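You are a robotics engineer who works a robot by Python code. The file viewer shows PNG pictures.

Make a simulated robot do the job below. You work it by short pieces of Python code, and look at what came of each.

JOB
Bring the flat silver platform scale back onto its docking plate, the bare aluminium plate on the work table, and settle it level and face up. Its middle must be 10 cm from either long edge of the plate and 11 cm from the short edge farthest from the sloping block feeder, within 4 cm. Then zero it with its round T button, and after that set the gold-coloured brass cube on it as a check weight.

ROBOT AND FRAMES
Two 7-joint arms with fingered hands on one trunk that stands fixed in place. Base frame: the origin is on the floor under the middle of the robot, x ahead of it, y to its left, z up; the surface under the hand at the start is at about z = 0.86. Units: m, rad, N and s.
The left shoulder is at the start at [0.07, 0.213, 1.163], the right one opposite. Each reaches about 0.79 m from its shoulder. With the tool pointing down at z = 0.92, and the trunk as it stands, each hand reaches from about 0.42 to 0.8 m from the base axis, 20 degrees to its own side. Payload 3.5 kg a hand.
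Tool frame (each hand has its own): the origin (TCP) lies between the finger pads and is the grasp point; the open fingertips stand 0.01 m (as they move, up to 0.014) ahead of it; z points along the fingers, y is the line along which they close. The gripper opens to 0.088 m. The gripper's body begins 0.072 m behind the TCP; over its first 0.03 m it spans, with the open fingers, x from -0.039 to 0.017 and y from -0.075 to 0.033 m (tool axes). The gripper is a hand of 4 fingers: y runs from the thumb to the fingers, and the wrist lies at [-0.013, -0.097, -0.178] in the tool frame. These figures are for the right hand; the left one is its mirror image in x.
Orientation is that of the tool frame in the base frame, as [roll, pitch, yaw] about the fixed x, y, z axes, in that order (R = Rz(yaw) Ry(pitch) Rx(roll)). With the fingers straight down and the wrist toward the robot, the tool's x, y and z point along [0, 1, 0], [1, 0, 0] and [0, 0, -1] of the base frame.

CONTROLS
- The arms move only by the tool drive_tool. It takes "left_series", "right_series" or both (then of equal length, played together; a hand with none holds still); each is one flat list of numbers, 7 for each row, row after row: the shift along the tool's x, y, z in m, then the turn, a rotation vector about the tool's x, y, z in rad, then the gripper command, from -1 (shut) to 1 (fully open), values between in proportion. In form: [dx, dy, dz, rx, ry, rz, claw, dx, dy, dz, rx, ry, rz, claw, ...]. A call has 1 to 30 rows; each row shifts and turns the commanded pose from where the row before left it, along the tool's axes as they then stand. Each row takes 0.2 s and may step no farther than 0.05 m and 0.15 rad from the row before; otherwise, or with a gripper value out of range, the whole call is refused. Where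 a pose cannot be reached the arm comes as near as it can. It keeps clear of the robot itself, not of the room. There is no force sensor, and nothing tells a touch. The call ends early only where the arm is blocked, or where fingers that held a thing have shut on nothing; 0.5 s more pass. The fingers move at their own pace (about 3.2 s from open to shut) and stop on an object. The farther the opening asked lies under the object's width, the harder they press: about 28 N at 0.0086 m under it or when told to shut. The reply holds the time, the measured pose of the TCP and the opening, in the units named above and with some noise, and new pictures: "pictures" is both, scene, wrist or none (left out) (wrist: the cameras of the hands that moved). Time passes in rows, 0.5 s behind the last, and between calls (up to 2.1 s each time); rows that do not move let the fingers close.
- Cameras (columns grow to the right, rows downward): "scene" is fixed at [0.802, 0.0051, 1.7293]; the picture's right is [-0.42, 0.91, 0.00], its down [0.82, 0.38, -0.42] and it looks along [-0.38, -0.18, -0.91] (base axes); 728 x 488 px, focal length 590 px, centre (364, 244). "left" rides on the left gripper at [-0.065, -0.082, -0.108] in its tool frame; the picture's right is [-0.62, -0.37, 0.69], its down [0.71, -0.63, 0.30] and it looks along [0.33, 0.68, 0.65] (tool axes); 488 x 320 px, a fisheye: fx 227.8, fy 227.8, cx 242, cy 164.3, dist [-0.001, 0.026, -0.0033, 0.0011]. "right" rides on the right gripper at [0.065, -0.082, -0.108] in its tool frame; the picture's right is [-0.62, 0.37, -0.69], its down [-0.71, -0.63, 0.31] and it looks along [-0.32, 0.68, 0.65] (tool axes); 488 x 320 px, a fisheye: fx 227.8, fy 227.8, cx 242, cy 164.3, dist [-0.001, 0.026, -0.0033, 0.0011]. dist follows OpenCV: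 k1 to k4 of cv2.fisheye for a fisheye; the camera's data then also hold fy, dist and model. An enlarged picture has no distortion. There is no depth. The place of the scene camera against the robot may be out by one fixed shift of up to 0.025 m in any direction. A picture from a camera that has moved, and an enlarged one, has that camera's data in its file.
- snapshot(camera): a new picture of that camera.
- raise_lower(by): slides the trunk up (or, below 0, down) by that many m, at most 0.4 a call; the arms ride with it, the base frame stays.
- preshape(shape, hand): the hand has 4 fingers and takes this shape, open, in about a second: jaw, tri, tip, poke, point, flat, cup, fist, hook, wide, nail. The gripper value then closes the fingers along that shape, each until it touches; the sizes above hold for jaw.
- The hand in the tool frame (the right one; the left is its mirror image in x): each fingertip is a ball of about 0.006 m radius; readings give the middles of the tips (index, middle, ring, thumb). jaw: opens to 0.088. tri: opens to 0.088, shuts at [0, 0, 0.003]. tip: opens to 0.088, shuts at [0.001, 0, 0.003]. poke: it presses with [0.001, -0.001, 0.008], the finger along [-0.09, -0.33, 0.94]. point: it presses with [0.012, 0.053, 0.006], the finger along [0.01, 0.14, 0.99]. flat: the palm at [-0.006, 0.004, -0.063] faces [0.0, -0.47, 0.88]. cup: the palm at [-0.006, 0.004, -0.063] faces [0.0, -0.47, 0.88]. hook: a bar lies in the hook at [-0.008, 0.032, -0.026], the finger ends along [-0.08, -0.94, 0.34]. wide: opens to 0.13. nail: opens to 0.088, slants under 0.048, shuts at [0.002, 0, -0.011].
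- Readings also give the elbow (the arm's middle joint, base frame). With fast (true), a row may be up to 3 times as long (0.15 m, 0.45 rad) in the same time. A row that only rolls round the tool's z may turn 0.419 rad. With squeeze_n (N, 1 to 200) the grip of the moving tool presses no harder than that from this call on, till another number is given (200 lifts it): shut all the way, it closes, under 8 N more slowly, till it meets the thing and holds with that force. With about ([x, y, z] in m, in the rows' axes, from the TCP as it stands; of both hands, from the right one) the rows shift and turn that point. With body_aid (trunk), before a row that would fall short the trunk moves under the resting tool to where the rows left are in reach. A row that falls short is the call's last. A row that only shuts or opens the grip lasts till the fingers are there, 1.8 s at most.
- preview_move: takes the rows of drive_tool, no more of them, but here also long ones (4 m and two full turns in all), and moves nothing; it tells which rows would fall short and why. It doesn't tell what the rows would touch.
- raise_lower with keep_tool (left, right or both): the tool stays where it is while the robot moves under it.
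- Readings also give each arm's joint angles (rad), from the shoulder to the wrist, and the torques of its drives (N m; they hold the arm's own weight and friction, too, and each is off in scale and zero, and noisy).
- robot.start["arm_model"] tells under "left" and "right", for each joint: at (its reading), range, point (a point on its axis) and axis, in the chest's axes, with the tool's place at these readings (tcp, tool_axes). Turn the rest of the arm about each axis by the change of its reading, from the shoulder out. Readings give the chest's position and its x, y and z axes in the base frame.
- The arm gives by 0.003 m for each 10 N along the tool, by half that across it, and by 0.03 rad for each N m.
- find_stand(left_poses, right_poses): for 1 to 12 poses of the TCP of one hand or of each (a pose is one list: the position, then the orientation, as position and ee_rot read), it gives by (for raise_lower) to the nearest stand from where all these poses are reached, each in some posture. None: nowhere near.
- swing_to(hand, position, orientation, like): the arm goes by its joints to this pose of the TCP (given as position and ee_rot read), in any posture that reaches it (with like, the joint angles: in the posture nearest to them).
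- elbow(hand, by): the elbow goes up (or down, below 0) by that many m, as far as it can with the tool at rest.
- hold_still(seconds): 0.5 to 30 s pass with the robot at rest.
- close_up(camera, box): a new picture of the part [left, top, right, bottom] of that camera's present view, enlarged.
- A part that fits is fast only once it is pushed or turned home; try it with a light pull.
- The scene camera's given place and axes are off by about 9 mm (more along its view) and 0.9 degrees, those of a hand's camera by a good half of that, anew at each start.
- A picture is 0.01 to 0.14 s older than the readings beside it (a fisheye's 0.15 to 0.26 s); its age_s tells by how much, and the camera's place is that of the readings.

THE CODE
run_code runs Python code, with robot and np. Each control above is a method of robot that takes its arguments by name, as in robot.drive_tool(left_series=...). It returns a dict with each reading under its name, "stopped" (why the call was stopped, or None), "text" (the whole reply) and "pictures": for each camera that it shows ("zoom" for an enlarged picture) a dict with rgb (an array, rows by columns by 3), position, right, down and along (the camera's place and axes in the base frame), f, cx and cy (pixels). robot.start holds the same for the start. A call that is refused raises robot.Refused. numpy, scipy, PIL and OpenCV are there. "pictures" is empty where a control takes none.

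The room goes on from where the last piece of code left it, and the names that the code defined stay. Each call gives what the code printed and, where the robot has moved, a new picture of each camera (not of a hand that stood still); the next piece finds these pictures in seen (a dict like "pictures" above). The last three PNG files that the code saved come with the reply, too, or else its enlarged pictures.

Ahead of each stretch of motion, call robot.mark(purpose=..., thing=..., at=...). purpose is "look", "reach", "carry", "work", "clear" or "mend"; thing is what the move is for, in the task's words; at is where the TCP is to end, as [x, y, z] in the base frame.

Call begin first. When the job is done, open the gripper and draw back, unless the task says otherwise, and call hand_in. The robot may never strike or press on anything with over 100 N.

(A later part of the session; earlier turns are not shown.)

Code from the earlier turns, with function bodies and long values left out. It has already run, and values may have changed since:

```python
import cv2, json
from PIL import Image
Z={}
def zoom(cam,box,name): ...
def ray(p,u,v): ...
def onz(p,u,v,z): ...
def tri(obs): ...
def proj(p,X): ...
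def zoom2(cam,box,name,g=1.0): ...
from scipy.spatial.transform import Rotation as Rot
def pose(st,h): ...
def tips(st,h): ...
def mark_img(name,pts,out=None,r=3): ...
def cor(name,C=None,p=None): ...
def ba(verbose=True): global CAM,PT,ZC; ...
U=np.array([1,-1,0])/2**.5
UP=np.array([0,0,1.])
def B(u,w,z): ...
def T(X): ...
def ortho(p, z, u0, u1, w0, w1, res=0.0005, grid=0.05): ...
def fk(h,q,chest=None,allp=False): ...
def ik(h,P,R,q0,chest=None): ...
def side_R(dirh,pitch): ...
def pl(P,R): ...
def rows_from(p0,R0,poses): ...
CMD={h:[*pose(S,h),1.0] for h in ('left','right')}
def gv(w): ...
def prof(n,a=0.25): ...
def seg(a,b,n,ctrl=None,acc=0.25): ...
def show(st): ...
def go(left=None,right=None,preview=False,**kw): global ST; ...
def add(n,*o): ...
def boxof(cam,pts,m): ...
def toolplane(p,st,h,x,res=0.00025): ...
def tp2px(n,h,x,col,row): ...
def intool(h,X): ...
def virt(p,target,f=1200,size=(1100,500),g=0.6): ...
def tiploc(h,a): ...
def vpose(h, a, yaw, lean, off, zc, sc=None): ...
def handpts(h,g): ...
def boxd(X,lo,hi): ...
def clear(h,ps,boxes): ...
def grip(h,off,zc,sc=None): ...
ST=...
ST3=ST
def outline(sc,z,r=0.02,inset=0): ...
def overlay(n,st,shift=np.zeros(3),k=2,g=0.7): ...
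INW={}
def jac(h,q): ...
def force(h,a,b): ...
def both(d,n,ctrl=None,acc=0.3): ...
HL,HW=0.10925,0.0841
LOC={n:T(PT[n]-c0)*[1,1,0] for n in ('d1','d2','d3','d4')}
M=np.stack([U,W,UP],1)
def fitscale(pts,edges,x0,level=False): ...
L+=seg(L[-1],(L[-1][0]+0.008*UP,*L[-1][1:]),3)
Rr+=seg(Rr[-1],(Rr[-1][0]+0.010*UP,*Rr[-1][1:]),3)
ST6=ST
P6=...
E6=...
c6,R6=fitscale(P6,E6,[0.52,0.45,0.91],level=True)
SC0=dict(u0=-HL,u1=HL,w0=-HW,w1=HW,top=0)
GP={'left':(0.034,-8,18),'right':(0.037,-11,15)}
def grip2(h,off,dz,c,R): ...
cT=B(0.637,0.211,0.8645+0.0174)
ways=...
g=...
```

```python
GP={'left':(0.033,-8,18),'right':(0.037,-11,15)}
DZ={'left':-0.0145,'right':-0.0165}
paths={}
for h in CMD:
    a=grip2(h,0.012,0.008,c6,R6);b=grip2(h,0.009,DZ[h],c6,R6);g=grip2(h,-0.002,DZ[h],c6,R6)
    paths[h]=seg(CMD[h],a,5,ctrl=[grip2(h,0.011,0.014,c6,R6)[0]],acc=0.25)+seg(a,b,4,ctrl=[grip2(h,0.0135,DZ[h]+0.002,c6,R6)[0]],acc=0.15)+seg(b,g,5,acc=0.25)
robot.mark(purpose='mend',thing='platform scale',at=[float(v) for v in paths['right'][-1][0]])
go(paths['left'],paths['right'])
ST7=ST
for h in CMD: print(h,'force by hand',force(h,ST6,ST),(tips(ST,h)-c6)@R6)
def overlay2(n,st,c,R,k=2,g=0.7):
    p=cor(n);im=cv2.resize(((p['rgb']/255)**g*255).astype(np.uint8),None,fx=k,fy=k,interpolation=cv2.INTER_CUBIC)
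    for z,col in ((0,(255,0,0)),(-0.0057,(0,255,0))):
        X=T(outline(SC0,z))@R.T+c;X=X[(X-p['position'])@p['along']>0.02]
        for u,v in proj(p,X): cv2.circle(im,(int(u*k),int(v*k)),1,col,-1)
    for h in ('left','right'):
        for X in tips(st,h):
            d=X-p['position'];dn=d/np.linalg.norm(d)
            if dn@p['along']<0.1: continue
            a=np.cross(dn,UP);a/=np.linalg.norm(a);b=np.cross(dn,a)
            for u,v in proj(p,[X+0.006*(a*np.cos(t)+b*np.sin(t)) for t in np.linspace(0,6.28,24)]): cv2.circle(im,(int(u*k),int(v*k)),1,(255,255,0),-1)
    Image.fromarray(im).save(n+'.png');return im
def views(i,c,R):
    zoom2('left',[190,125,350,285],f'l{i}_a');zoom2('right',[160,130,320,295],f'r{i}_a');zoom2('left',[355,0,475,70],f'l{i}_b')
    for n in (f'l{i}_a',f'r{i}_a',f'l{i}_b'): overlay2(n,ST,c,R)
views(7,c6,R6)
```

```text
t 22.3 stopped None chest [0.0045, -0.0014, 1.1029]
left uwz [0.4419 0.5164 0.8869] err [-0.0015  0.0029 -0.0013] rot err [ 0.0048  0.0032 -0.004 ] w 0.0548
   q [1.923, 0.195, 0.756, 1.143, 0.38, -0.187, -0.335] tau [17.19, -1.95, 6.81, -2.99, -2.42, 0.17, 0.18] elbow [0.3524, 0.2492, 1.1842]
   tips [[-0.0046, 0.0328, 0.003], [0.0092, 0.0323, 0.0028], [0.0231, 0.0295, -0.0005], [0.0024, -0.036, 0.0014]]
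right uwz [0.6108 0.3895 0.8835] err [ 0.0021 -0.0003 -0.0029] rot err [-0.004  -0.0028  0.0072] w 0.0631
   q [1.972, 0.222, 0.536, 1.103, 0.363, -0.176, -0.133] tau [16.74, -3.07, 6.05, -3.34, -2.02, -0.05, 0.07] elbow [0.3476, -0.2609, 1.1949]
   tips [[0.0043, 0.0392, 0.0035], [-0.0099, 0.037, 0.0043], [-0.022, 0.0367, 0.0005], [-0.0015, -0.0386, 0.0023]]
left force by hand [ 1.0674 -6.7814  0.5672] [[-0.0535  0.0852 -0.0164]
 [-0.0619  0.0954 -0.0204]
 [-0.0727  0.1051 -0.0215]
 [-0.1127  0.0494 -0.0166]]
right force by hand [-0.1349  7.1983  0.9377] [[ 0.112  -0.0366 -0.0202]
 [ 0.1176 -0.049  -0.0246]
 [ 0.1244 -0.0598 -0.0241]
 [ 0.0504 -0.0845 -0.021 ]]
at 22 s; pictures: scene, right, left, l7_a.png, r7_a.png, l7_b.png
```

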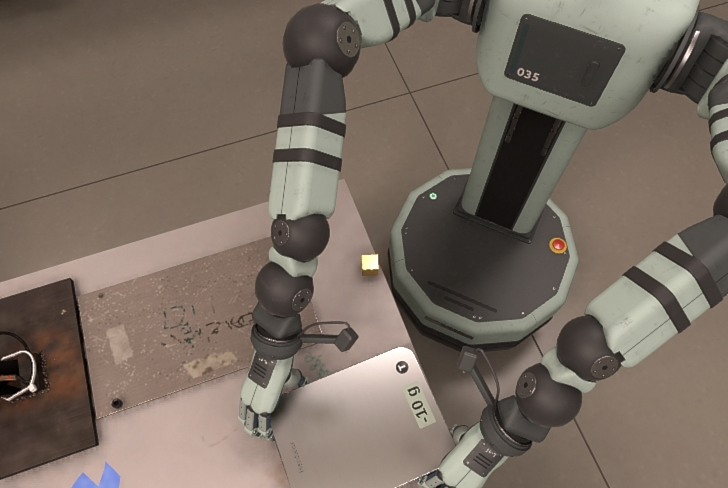

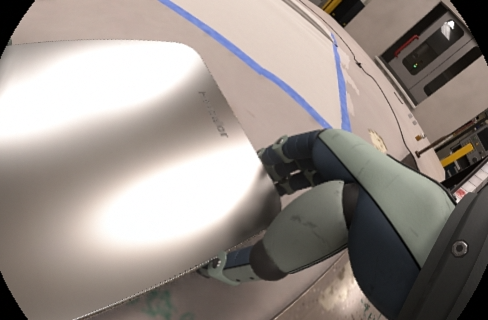

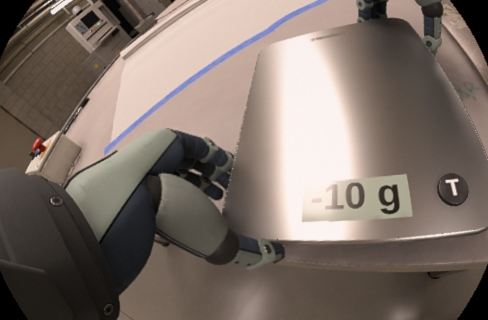

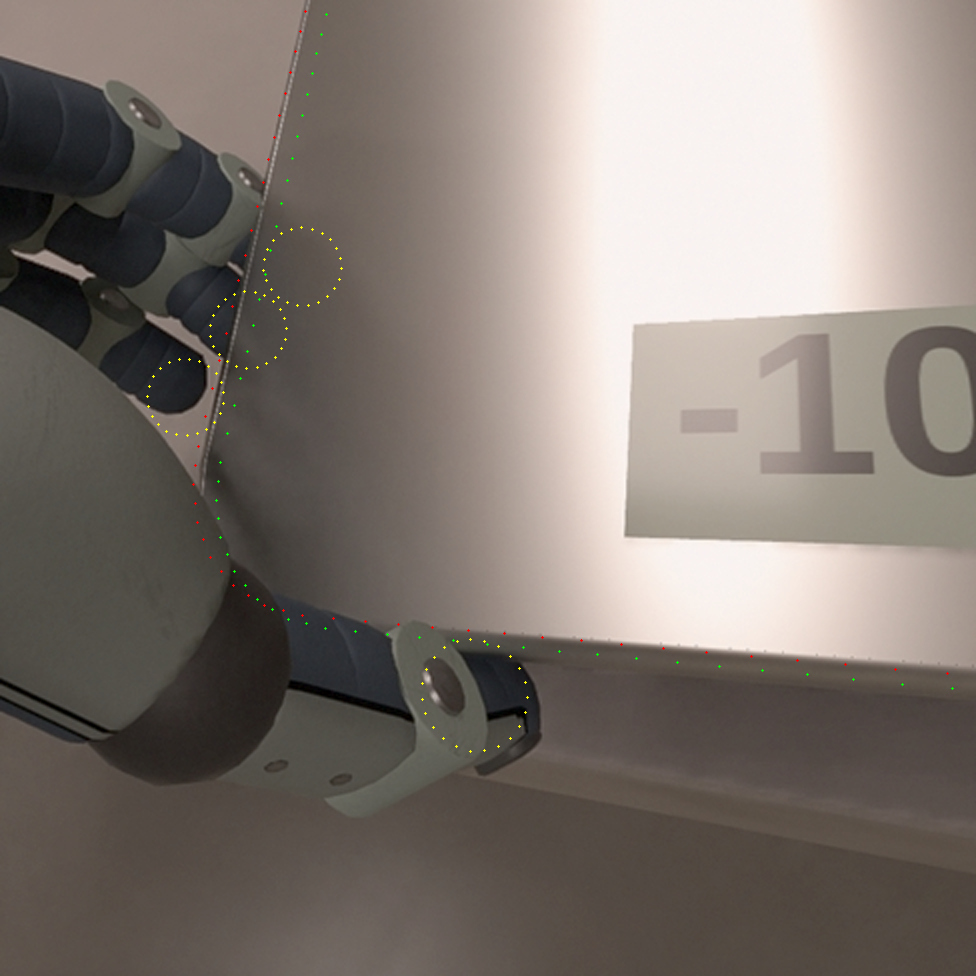

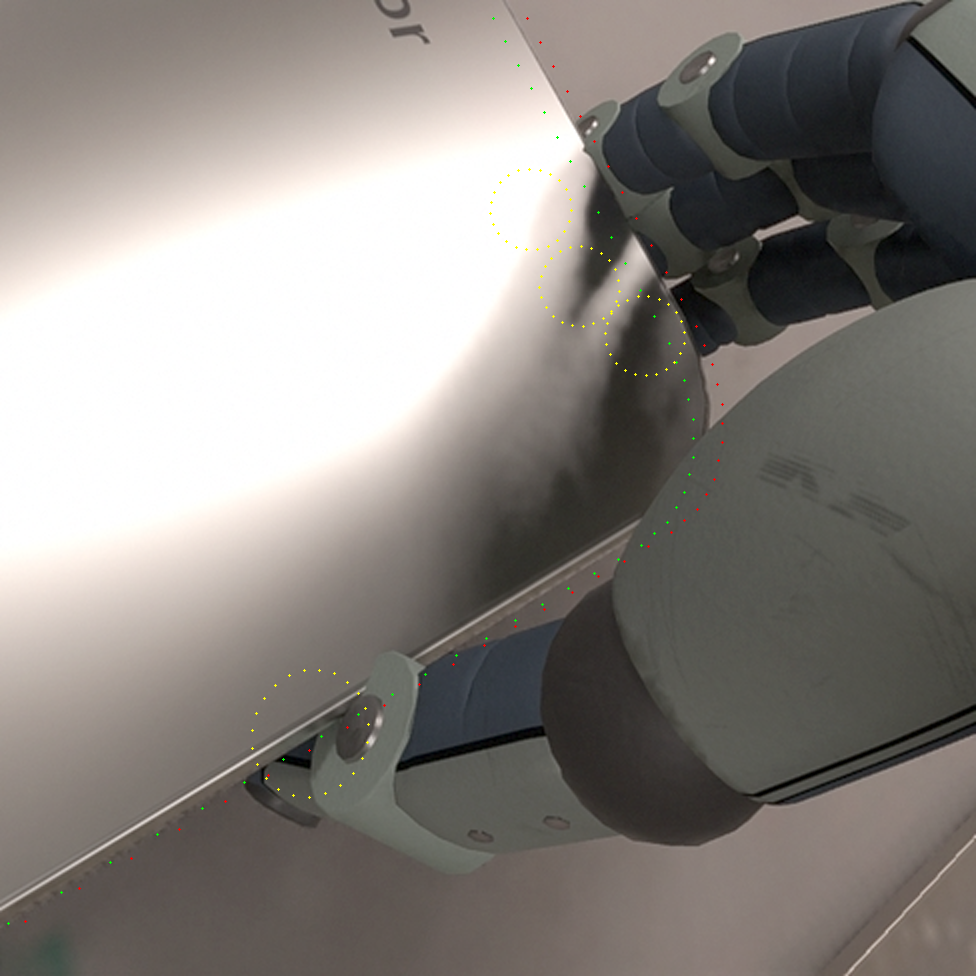

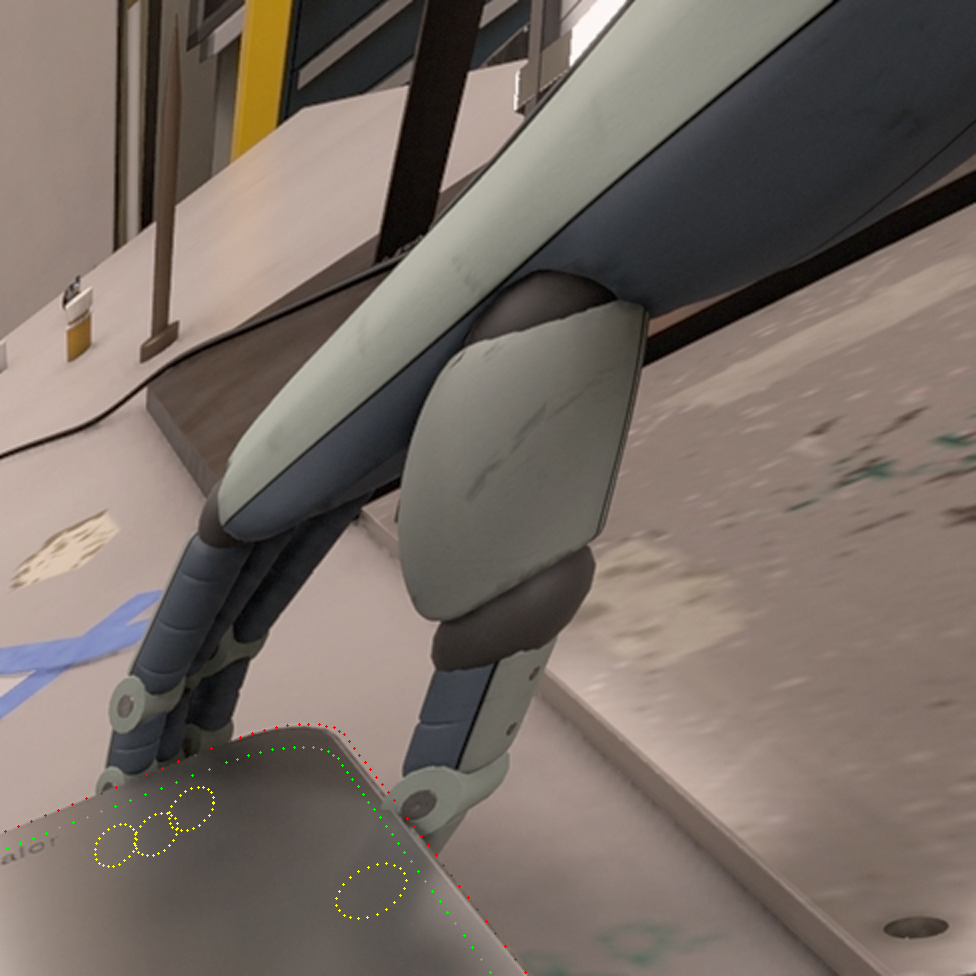

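```python
cT=B(0.637,0.211,0.8645+0.0174)
robot.mark(purpose='carry',thing='platform scale',at=[float(v) for v in grip2('right',-0.003,-0.008,cT,M)[0]])
OFF=-0.003
c8=c6+0.027*UP
paths={h:seg(CMD[h],grip2(h,OFF,DZ[h],c8,R6),6,ctrl=[grip2(h,OFF,DZ[h],c6+0.005*UP,R6)[0]],acc=0.35) for h in CMD}
go(paths['left'],paths['right'])
ST8=ST
for h in CMD: print(h,'force by hand',force(h,ST6,ST),(tips(ST,h)-c8)@R6)
views(8,c8-0.002*UP,R6)
```

```text
t 24.0 stopped None chest [0.0048, -0.0015, 1.1029]
left uwz [0.4414 0.5156 0.914 ] err [-0.003   0.0031 -0.0012] rot err [ 0.0047  0.0012 -0.0011] w 0.0546
   q [1.979, 0.197, 0.761, 1.154, 0.408, -0.225, -0.325] tau [17.29, -2.61, 6.81, -4.15, -2.67, 0.08, 0.27] elbow [0.3505, 0.2522, 1.1994]
   tips [[-0.0046, 0.0328, 0.003], [0.0091, 0.0312, 0.0031], [0.0236, 0.0278, 0.0001], [0.0025, -0.0358, 0.0009]]
right uwz [0.6112 0.3893 0.9094] err [ 0.0036 -0.0014 -0.004 ] rot err [-0.0023 -0.0028  0.0082] w 0.0618
   q [2.028, 0.222, 0.538, 1.119, 0.389, -0.215, -0.126] tau [17.24, -3.93, 6.73, -3.82, -2.28, -0.15, 0.1] elbow [0.3432, -0.263, 1.2097]
   tips [[0.0036, 0.041, 0.0039], [-0.0097, 0.0361, 0.0031], [-0.0223, 0.0331, -0.0005], [-0.0033, -0.0353, 0.0019]]
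left force by hand [ 1.1976 -7.1042  1.5857] [[-0.054   0.0844 -0.0162]
 [-0.0631  0.0938 -0.0205]
 [-0.0747  0.1035 -0.0221]
 [-0.1132  0.049  -0.0161]]
right force by hand [-0.8398  8.0628  2.39  ] [[ 0.1142 -0.0362 -0.022 ]
 [ 0.1174 -0.0498 -0.0246]
 [ 0.1221 -0.0624 -0.0244]
 [ 0.0546 -0.0843 -0.022 ]]
at 24 s; pictures: scene, right, left, l8_a.png, r8_a.png, l8_b.png
```

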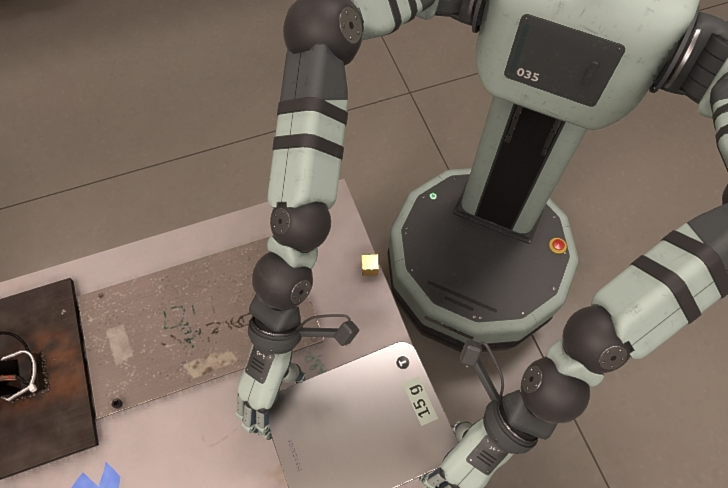

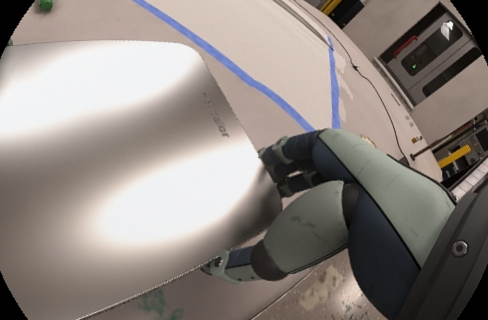

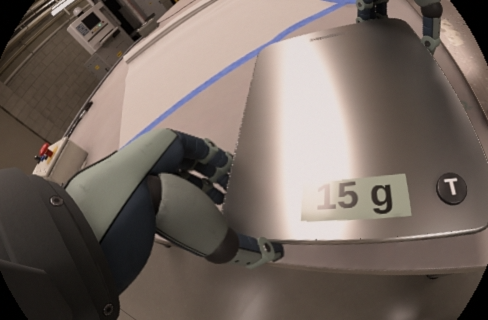

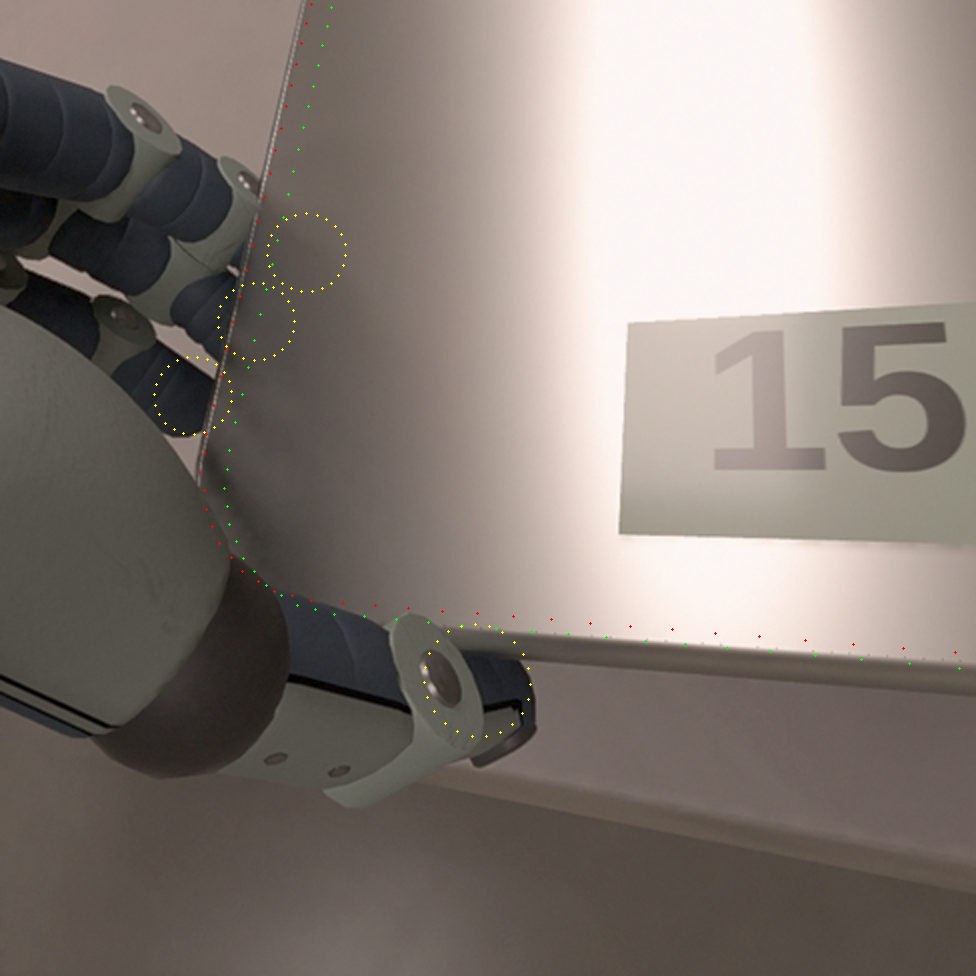

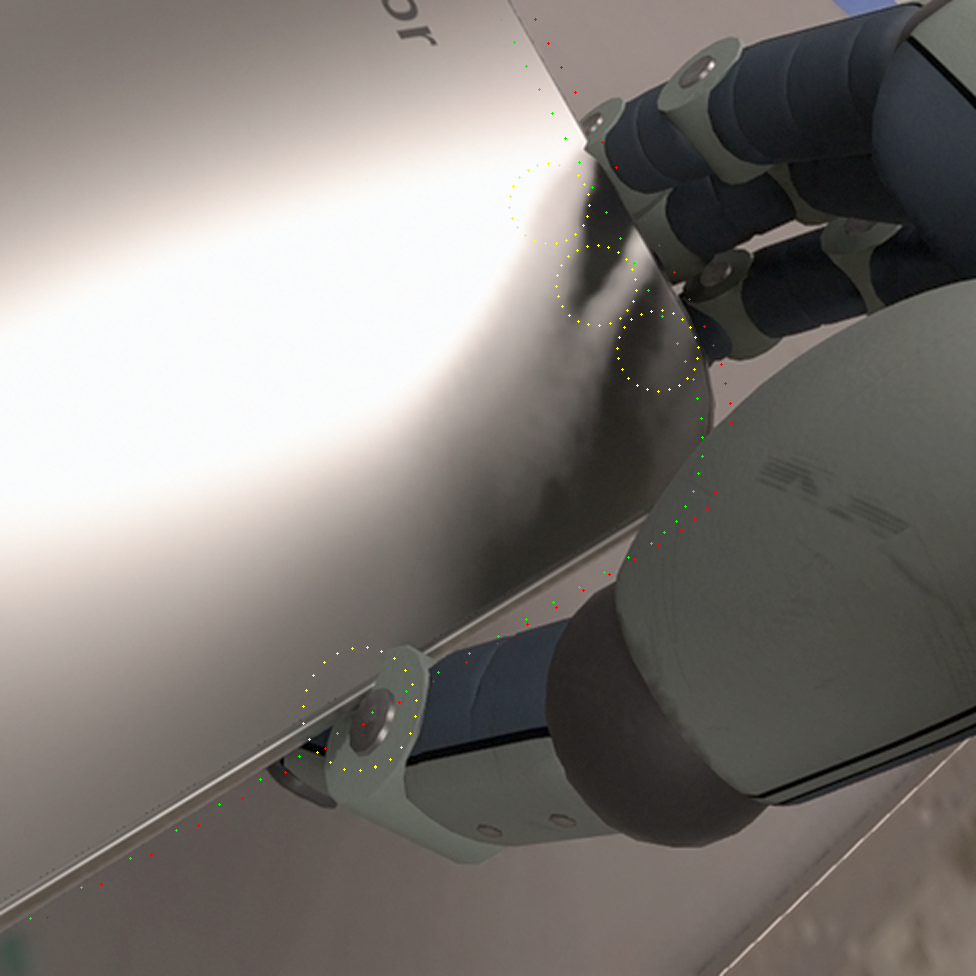

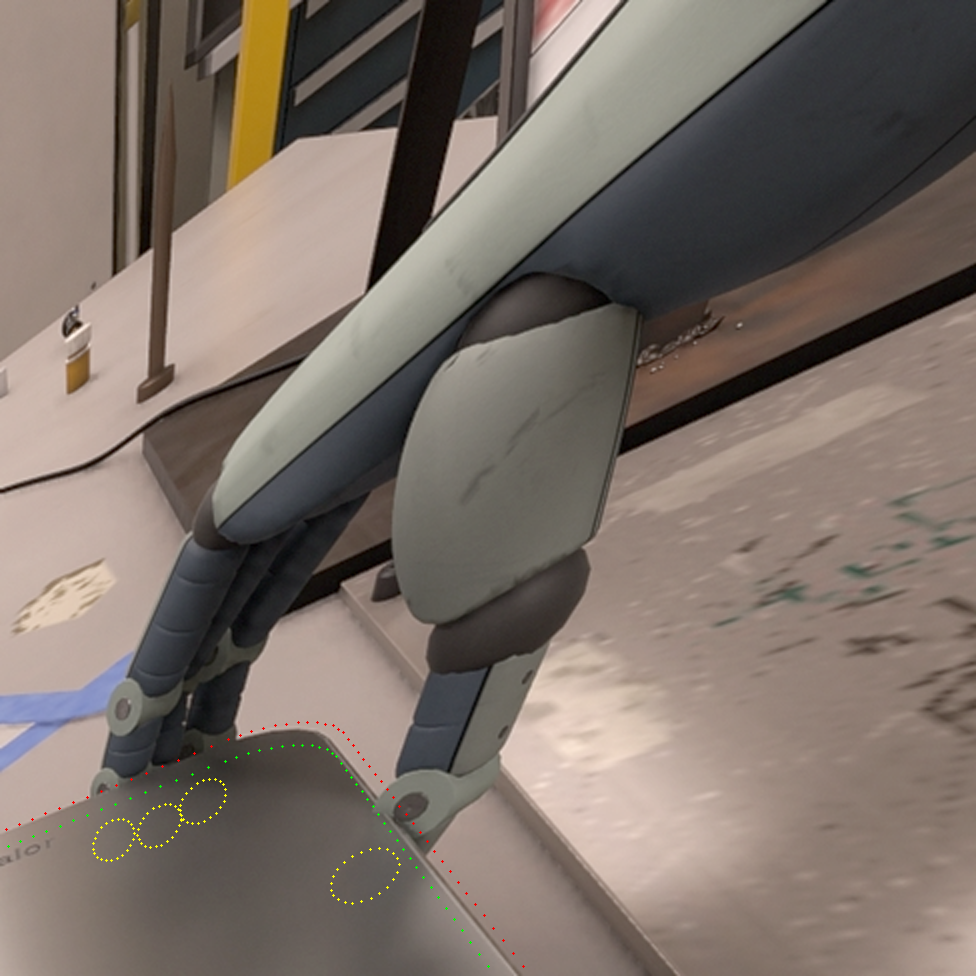

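```python
cE=B(0.639,0.2105,0.897)
way=seg((c8,R6,0),(cE,M,0),18,ctrl=[(c8+cE)/2+0.02*UP,B(0.639,0.2105,0.935),B(0.639,0.2105,0.925)],acc=0.35)
paths={h:[grip2(h,OFF,DZ[h],c,R) for c,R,_ in way] for h in CMD}
rel=(tips(ST,'left')-c8)@R6;cl=[]
for c,R,_ in way:
    t=T(c+rel@R.T);cl.append(np.hypot(np.maximum(0,np.hypot(t[:,0]-0.521,t[:,1]-0.451)-0.058),np.maximum(0,t[:,2]-0.888)).min()-0.006)
print('roll clearance',min(cl))
r=go(paths['left'],paths['right'],preview=True)
if r['text'].startswith('every row') and min(cl)>0.008:
    go(paths['left'],paths['right'])
    ST9=ST
    for h in CMD: print(h,(tips(ST,h)-cE)@M)
    views(9,cE-0.002*UP,M)
```

```text
roll clearance 0.014476168940367634
left_series 18 max step 0.03275513879340997 0.0022914538033291867
right_series 18 max step 0.03296760691223548 0.0022914538033291976
every row is in reach
left fingertips at the last pose, as now bent (base frame): [[0.622, -0.208, 0.882], [0.622, -0.196, 0.877], [0.621, -0.181, 0.876], [0.555, -0.193, 0.881]]
right fingertips at the last pose, as now bent (base frame): [[0.656, -0.404, 0.878], [0.647, -0.416, 0.875], [0.642, -0.429, 0.874], [0.578, -0.396, 0.877]]
t 28.1 stopped None chest [0.0053, -0.0031, 1.1022]
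left uwz [0.5563 0.2795 0.8812] err [-0.0023  0.0033 -0.0024] rot err [ 0.0016  0.0042 -0.0047] w 0.0536
   q [1.876, -0.387, 0.89, 0.913, 0.623, -0.108, -0.035] tau [15.08, -0.08, 5.77, -4.63, -2.73, 0.69, 0.24] elbow [0.3287, 0.0822, 1.1641]
   tips [[-0.0029, 0.033, 0.0018], [0.0084, 0.0306, 0.0027], [0.0236, 0.0278, 0.0001], [0.0033, -0.035, 0.0022]]
right uwz [0.72   0.1476 0.8778] err [ 0.002  -0.0018 -0.004 ] rot err [ 0.0051 -0.0068  0.0075] w 0.0627
   q [2.224, 0.801, 0.26, 1.375, 0.185, -0.225, -0.525] tau [13.15, -8.18, 7.84, -1.41, -2.33, -0.9, 0.15] elbow [0.2534, -0.4203, 1.2062]
   tips [[0.0034, 0.0408, 0.0034], [-0.0097, 0.0361, 0.0031], [-0.0223, 0.0331, -0.0005], [-0.0033, -0.0353, 0.0019]]
left [[-0.0544  0.0863 -0.0167]
 [-0.0627  0.0932 -0.021 ]
 [-0.0742  0.1037 -0.0232]
 [-0.1121  0.0498 -0.0188]]
right [[ 0.1126 -0.0368 -0.0218]
 [ 0.1158 -0.05   -0.0248]
 [ 0.1205 -0.0626 -0.0245]
 [ 0.0531 -0.0847 -0.0217]]
at 28 s; pictures: scene, right, left, l9_a.png, r9_a.png, l9_b.png
```

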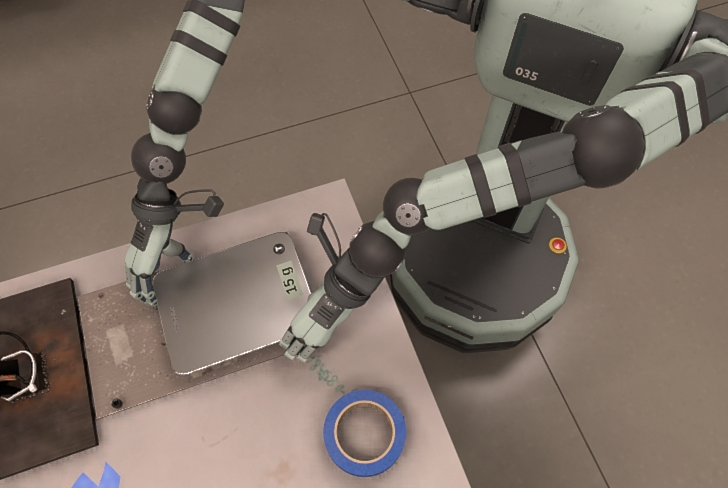

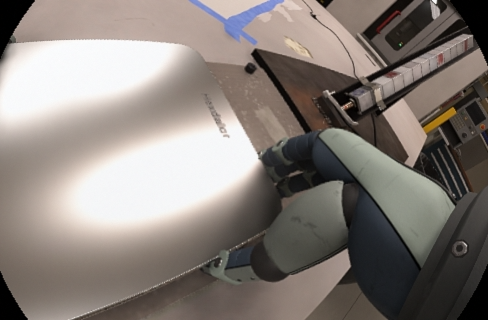

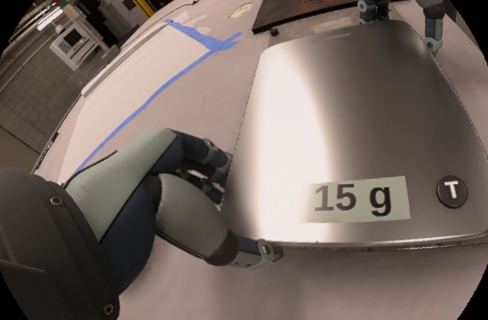

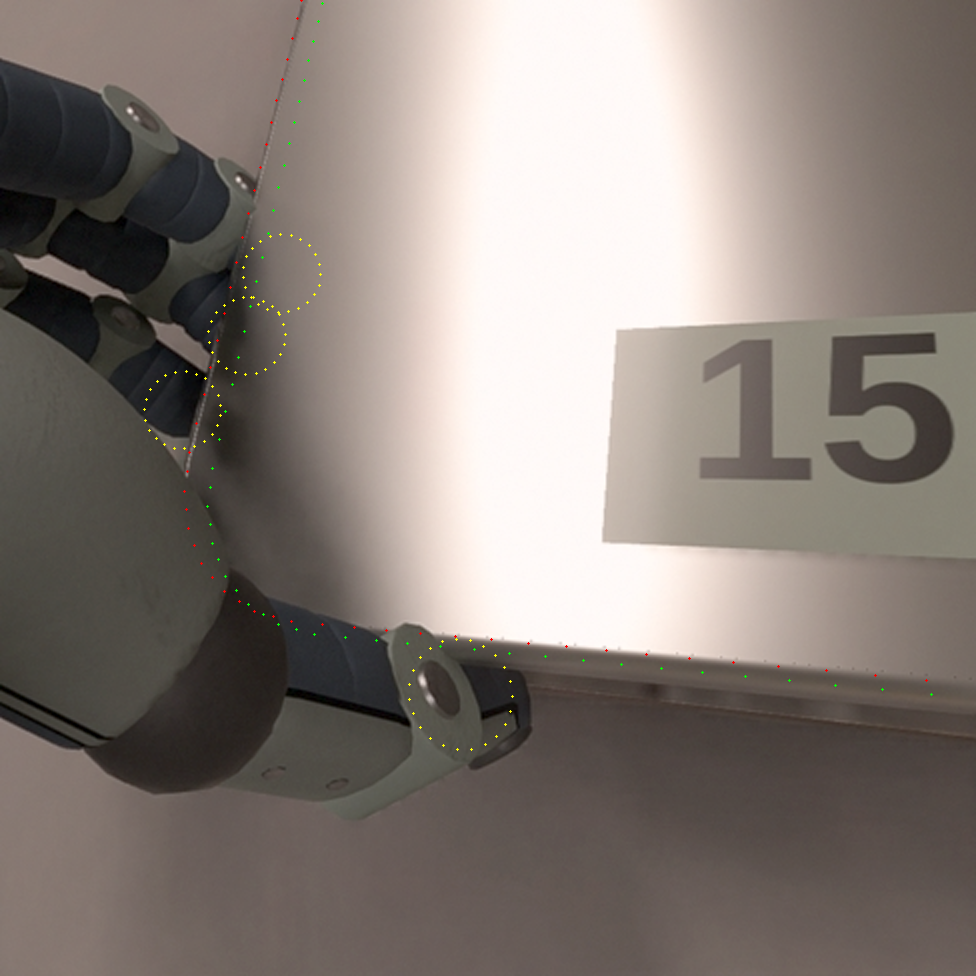

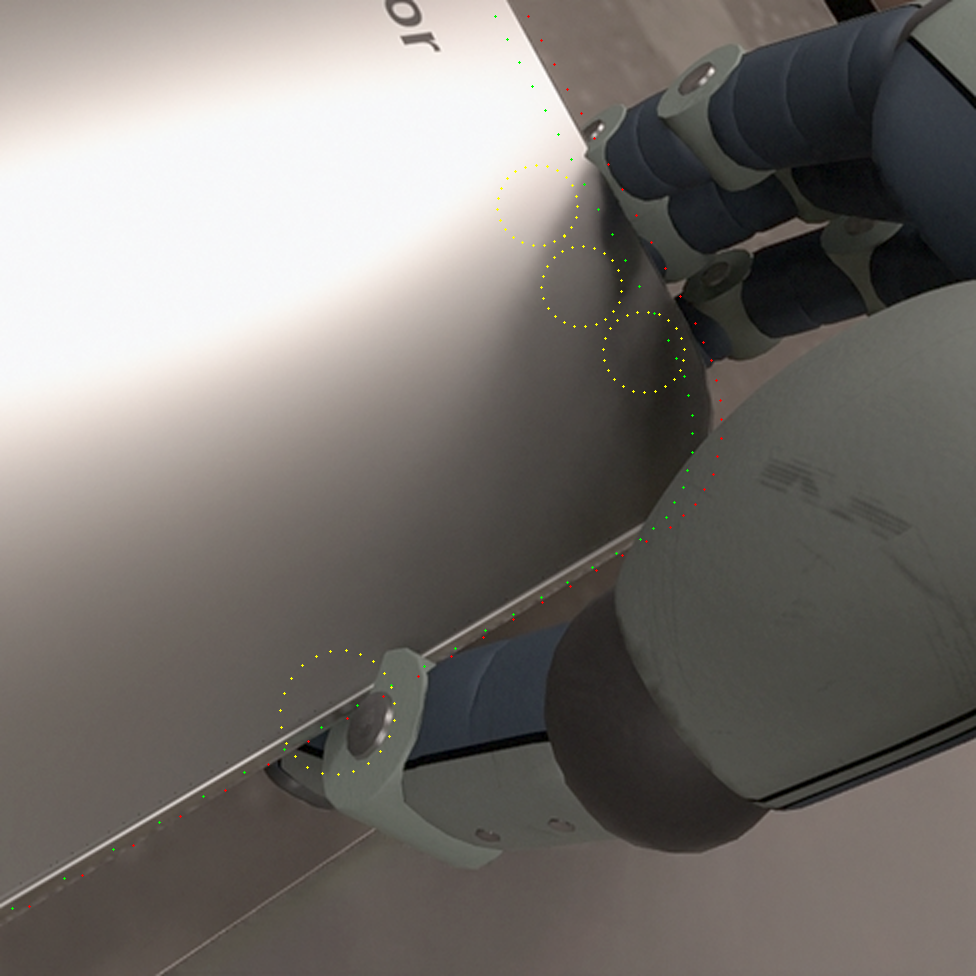

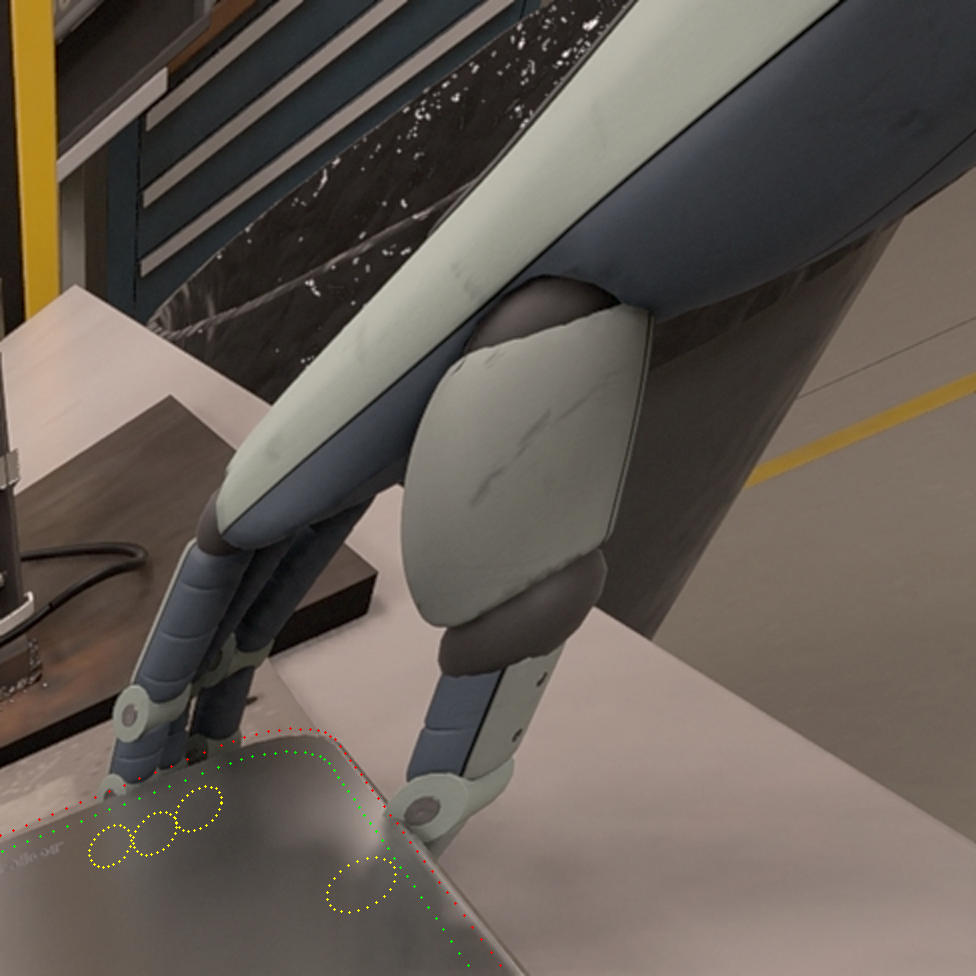

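```python
paths={}
for h in CMD:
    a=grip2(h,-0.001,DZ[h]-0.002,cE,M);b=grip2(h,0.0115,DZ[h]-0.004,cE,M)
    paths[h]=seg(CMD[h],a,2,acc=0.2)+seg(a,b,9,acc=0.05)
go(paths['left'],paths['right'])
ST10=ST
for h in CMD: print(h,T(tips(ST,h)),force(h,ST9,ST))
cF=B(0.639,0.2105,0.882)
views(10,cF,M)
zoom2('scene',[130,215,340,385],'s10_sc');overlay2('s10_sc',ST,cF,M,g=1);
```

```text
t 31.5 stopped None chest [0.0048, -0.0033, 1.1028]
left uwz [0.5433 0.2915 0.8794] err [-0.0007  0.0008 -0.0002] rot err [0.0054 0.0022 0.001 ] w 0.0539
   q [1.895, -0.319, 0.894, 1.018, 0.599, -0.065, -0.031] tau [14.52, 3.14, 3.22, -3.69, -0.6, 0.44, -0.01] elbow [0.3343, 0.1031, 1.1674]
   tips [[-0.0049, 0.0333, 0.0039], [0.0087, 0.0333, 0.0034], [0.023, 0.0324, -0.0003], [0.0007, -0.0342, 0.0024]]
right uwz [0.7319 0.1355 0.877 ] err [-0.0006  0.0006 -0.0008] rot err [ 0.001  -0.0028 -0.0003] w 0.0611
   q [2.199, 0.817, 0.251, 1.318, 0.154, -0.269, -0.55] tau [11.08, -4.76, 3.42, -3.15, -0.29, 0.08, -0.02] elbow [0.2543, -0.4222, 1.2008]
   tips [[0.0056, 0.0363, 0.003], [-0.0084, 0.0369, 0.0038], [-0.0235, 0.0369, 0.0005], [-0.0001, -0.0364, 0.0015]]
left [[0.5735 0.3067 0.877 ]
 [0.5656 0.3172 0.8733]
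 [0.5561 0.3285 0.8725]
 [0.516  0.2709 0.8771]] [-2.1935  8.6539 -0.3266]
right [[0.7585 0.1609 0.8756]
 [0.7664 0.1502 0.8713]
 [0.7751 0.1374 0.8706]
 [0.7015 0.1154 0.8754]] [-0.7224 -8.4692 -4.1414]
at 32 s; pictures: scene, right, left, r10_a.png, l10_b.png, s10_sc.png
```

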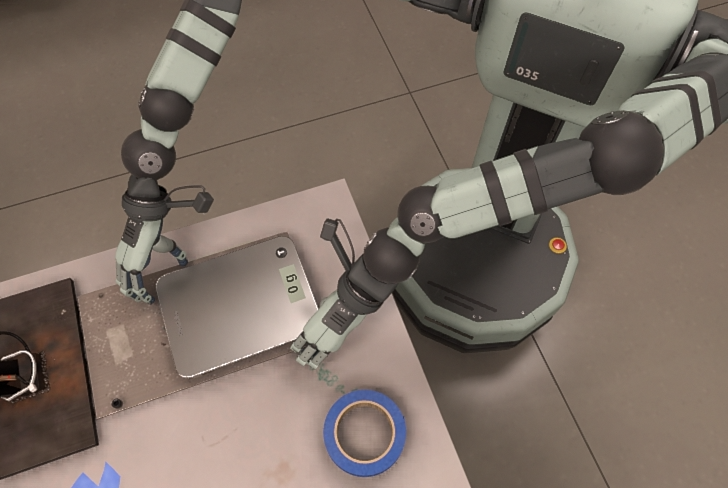

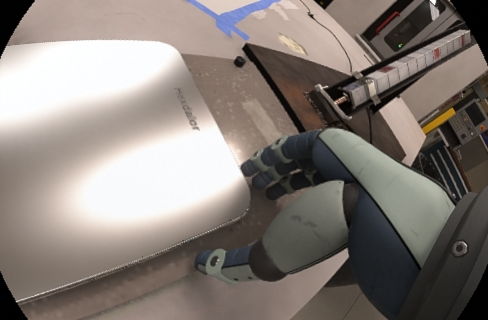

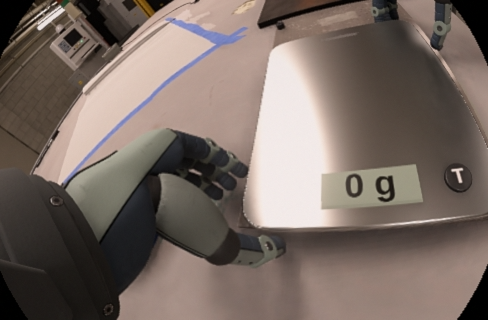

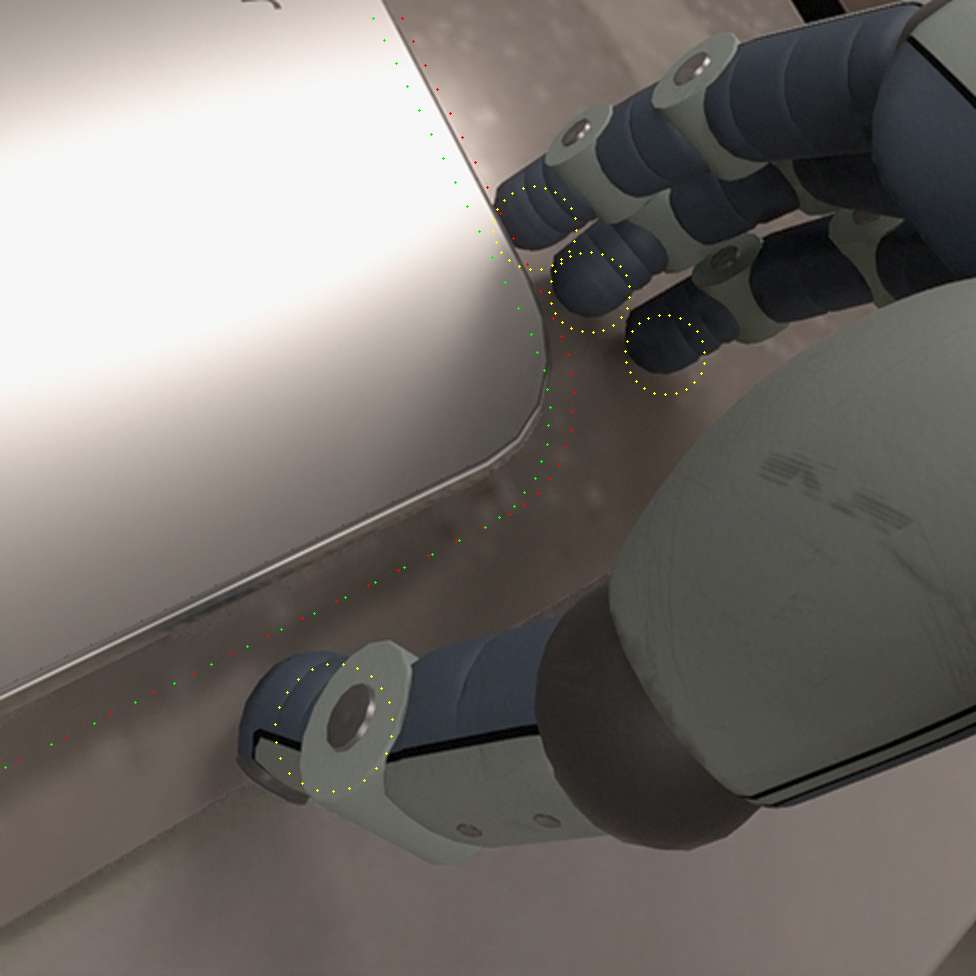

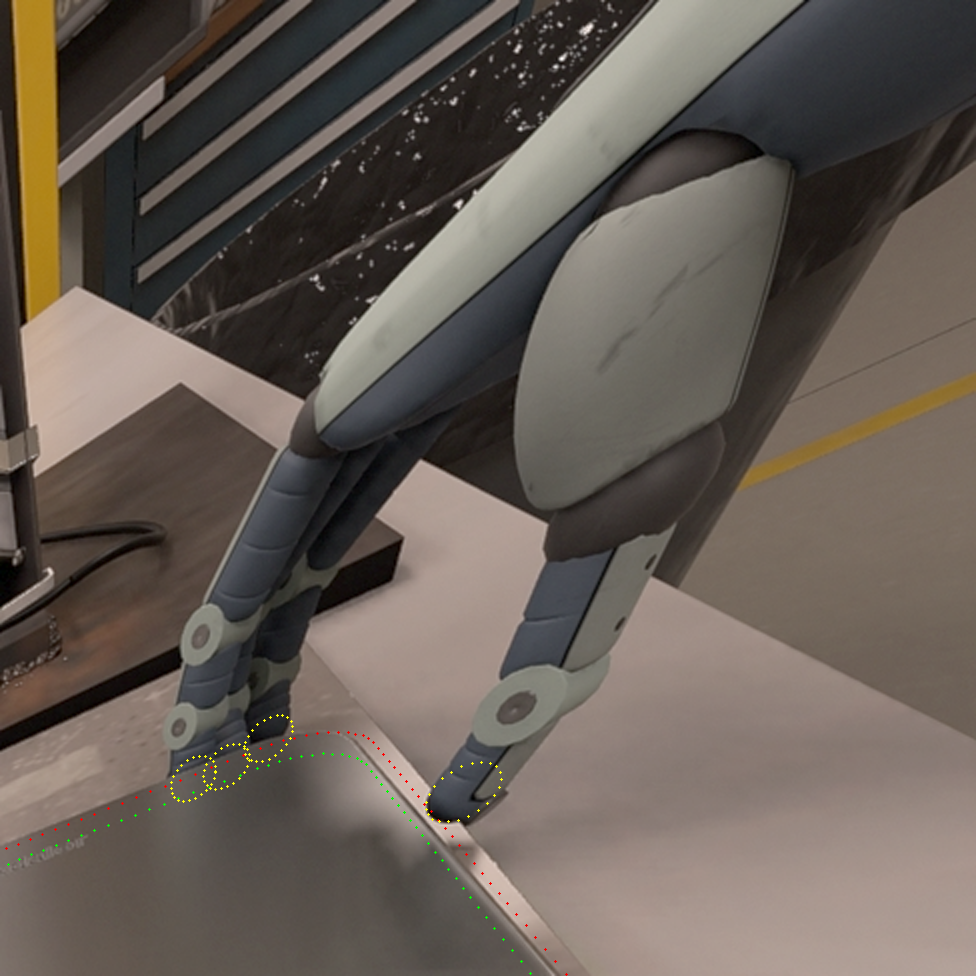

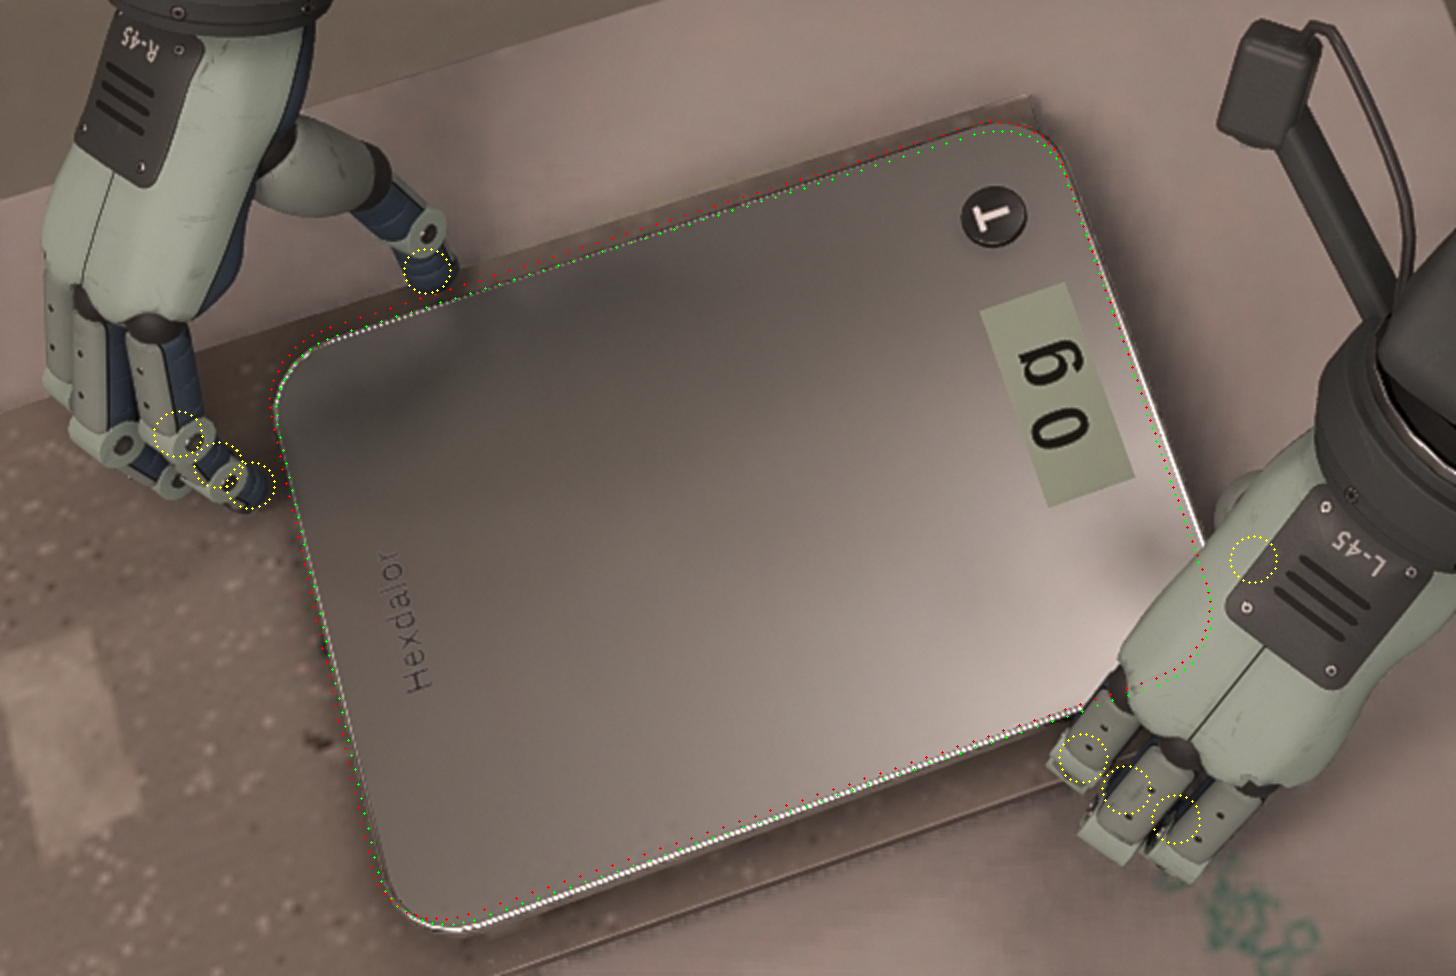

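```python
zoom2('left',[290,140,488,240],'l10_d',0.7)
P10=[('d1','s10_sc',490,155.5),('d2','s10_sc',532,141),('d3','s10_sc',567.5,238.5),('d4','s10_sc',525,253.5),('T','s10_sc',497,108)]
E10=[('far','r10_a',191,0),('far','r10_a',255,120),('right','r10_a',0,349),('right','r10_a',220,243),('far','s10_sc',147,252),('far','s10_sc',186,420),('right','s10_sc',250,143),('right','s10_sc',450,76.5),('left','s10_sc',260,456.5),('left','s10_sc',530,358)]
c10,R10=fitscale(P10,E10,[0.64,0.21,0.88],level=True)
PTT=c10+R10@LOC['T'];PTT[2]=0.885;print('T',T(PTT),PTT,T(onz(cor('s10_sc'),496.5,107.5,0.885)))
Rdown=np.array([[0,1,0],[1,0,0],[0,0,-1.]]).T
def Ryaw(y): return Rot.from_rotvec([0,0,np.radians(y)]).as_matrix()@Rdown
cube=np.mean([PT[k] for k in ('c1','c2','c3','c4')],0);cube[2]=0.875;print('cube',cube)
RT=Ryaw(10);TIP=np.array([0.001,-0.001,0.008])
hT=PTT-RT@TIP+0.04*UP
r=go(None,[(hT,RT,0),(hT-0.045*UP,RT,0),(cube+0.05*UP,Ryaw(27.5),0),(cube,Ryaw(27.5),0),(cube+0.06*UP,Ryaw(27.5),0),(c10+0.014*UP,Ryaw(20),0)],preview=True)
pl_=CMD['left'][0];Lend=np.array([0.55,0.10,1.04])
L=seg(CMD['left'],(Lend,Ryaw(0),CMD['left'][2]),12,ctrl=[pl_+np.array([0,0.012,0.09]),pl_+np.array([-0.02,0.08,0.15])],acc=0.35)
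pr_=CMD['right'][0]
Rr=seg(CMD['right'],(hT,RT,CMD['right'][2]),12,ctrl=[pr_+np.array([0,-0.012,0.06]),pr_+np.array([-0.04,0.02,0.07])],acc=0.35)
print([np.round(T(p[0]),3) for p in Rr[:6]])
r=go(L,Rr,preview=True)
```

```text
centre top [0.6371 0.2138 0.8835] rot deg [0.0001 0.     1.4088] rms mm 0.5561368117293798
T [0.5519 0.1562 0.885 ] [ 0.5007 -0.2798  0.885 ] [0.5521 0.1562 0.885 ]
cube [ 0.4567 -0.1476  0.875 ]
right_series 6 max step 0.2130898314407695 0.4492144268412084
every row is in reach
right fingertips at the last pose, as now bent (base frame): [[0.635, -0.28, 0.893], [0.64, -0.294, 0.893], [0.645, -0.307, 0.896], [0.567, -0.31, 0.894]]
[array([0.733, 0.134, 0.881]), array([0.733, 0.133, 0.891]), array([0.732, 0.131, 0.904]), array([0.725, 0.129, 0.917]), array([0.714, 0.129, 0.927]), array([0.697, 0.129, 0.933])]
left_series 12 max step 0.048106119683762445 0.038274439204993065
right_series 12 max step 0.032792398704693276 0.05004096029268736
every row is in reach
left fingertips at the last pose, as now bent (base frame): [[0.583, 0.096, 1.035], [0.583, 0.11, 1.036], [0.583, 0.124, 1.039], [0.516, 0.101, 1.037]]
right fingertips at the last pose, as now bent (base frame): [[0.538, -0.268, 0.928], [0.54, -0.281, 0.928], [0.543, -0.295, 0.931], [0.466, -0.285, 0.929]]
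at 32 s; pictures: scene, l10_d.png
```

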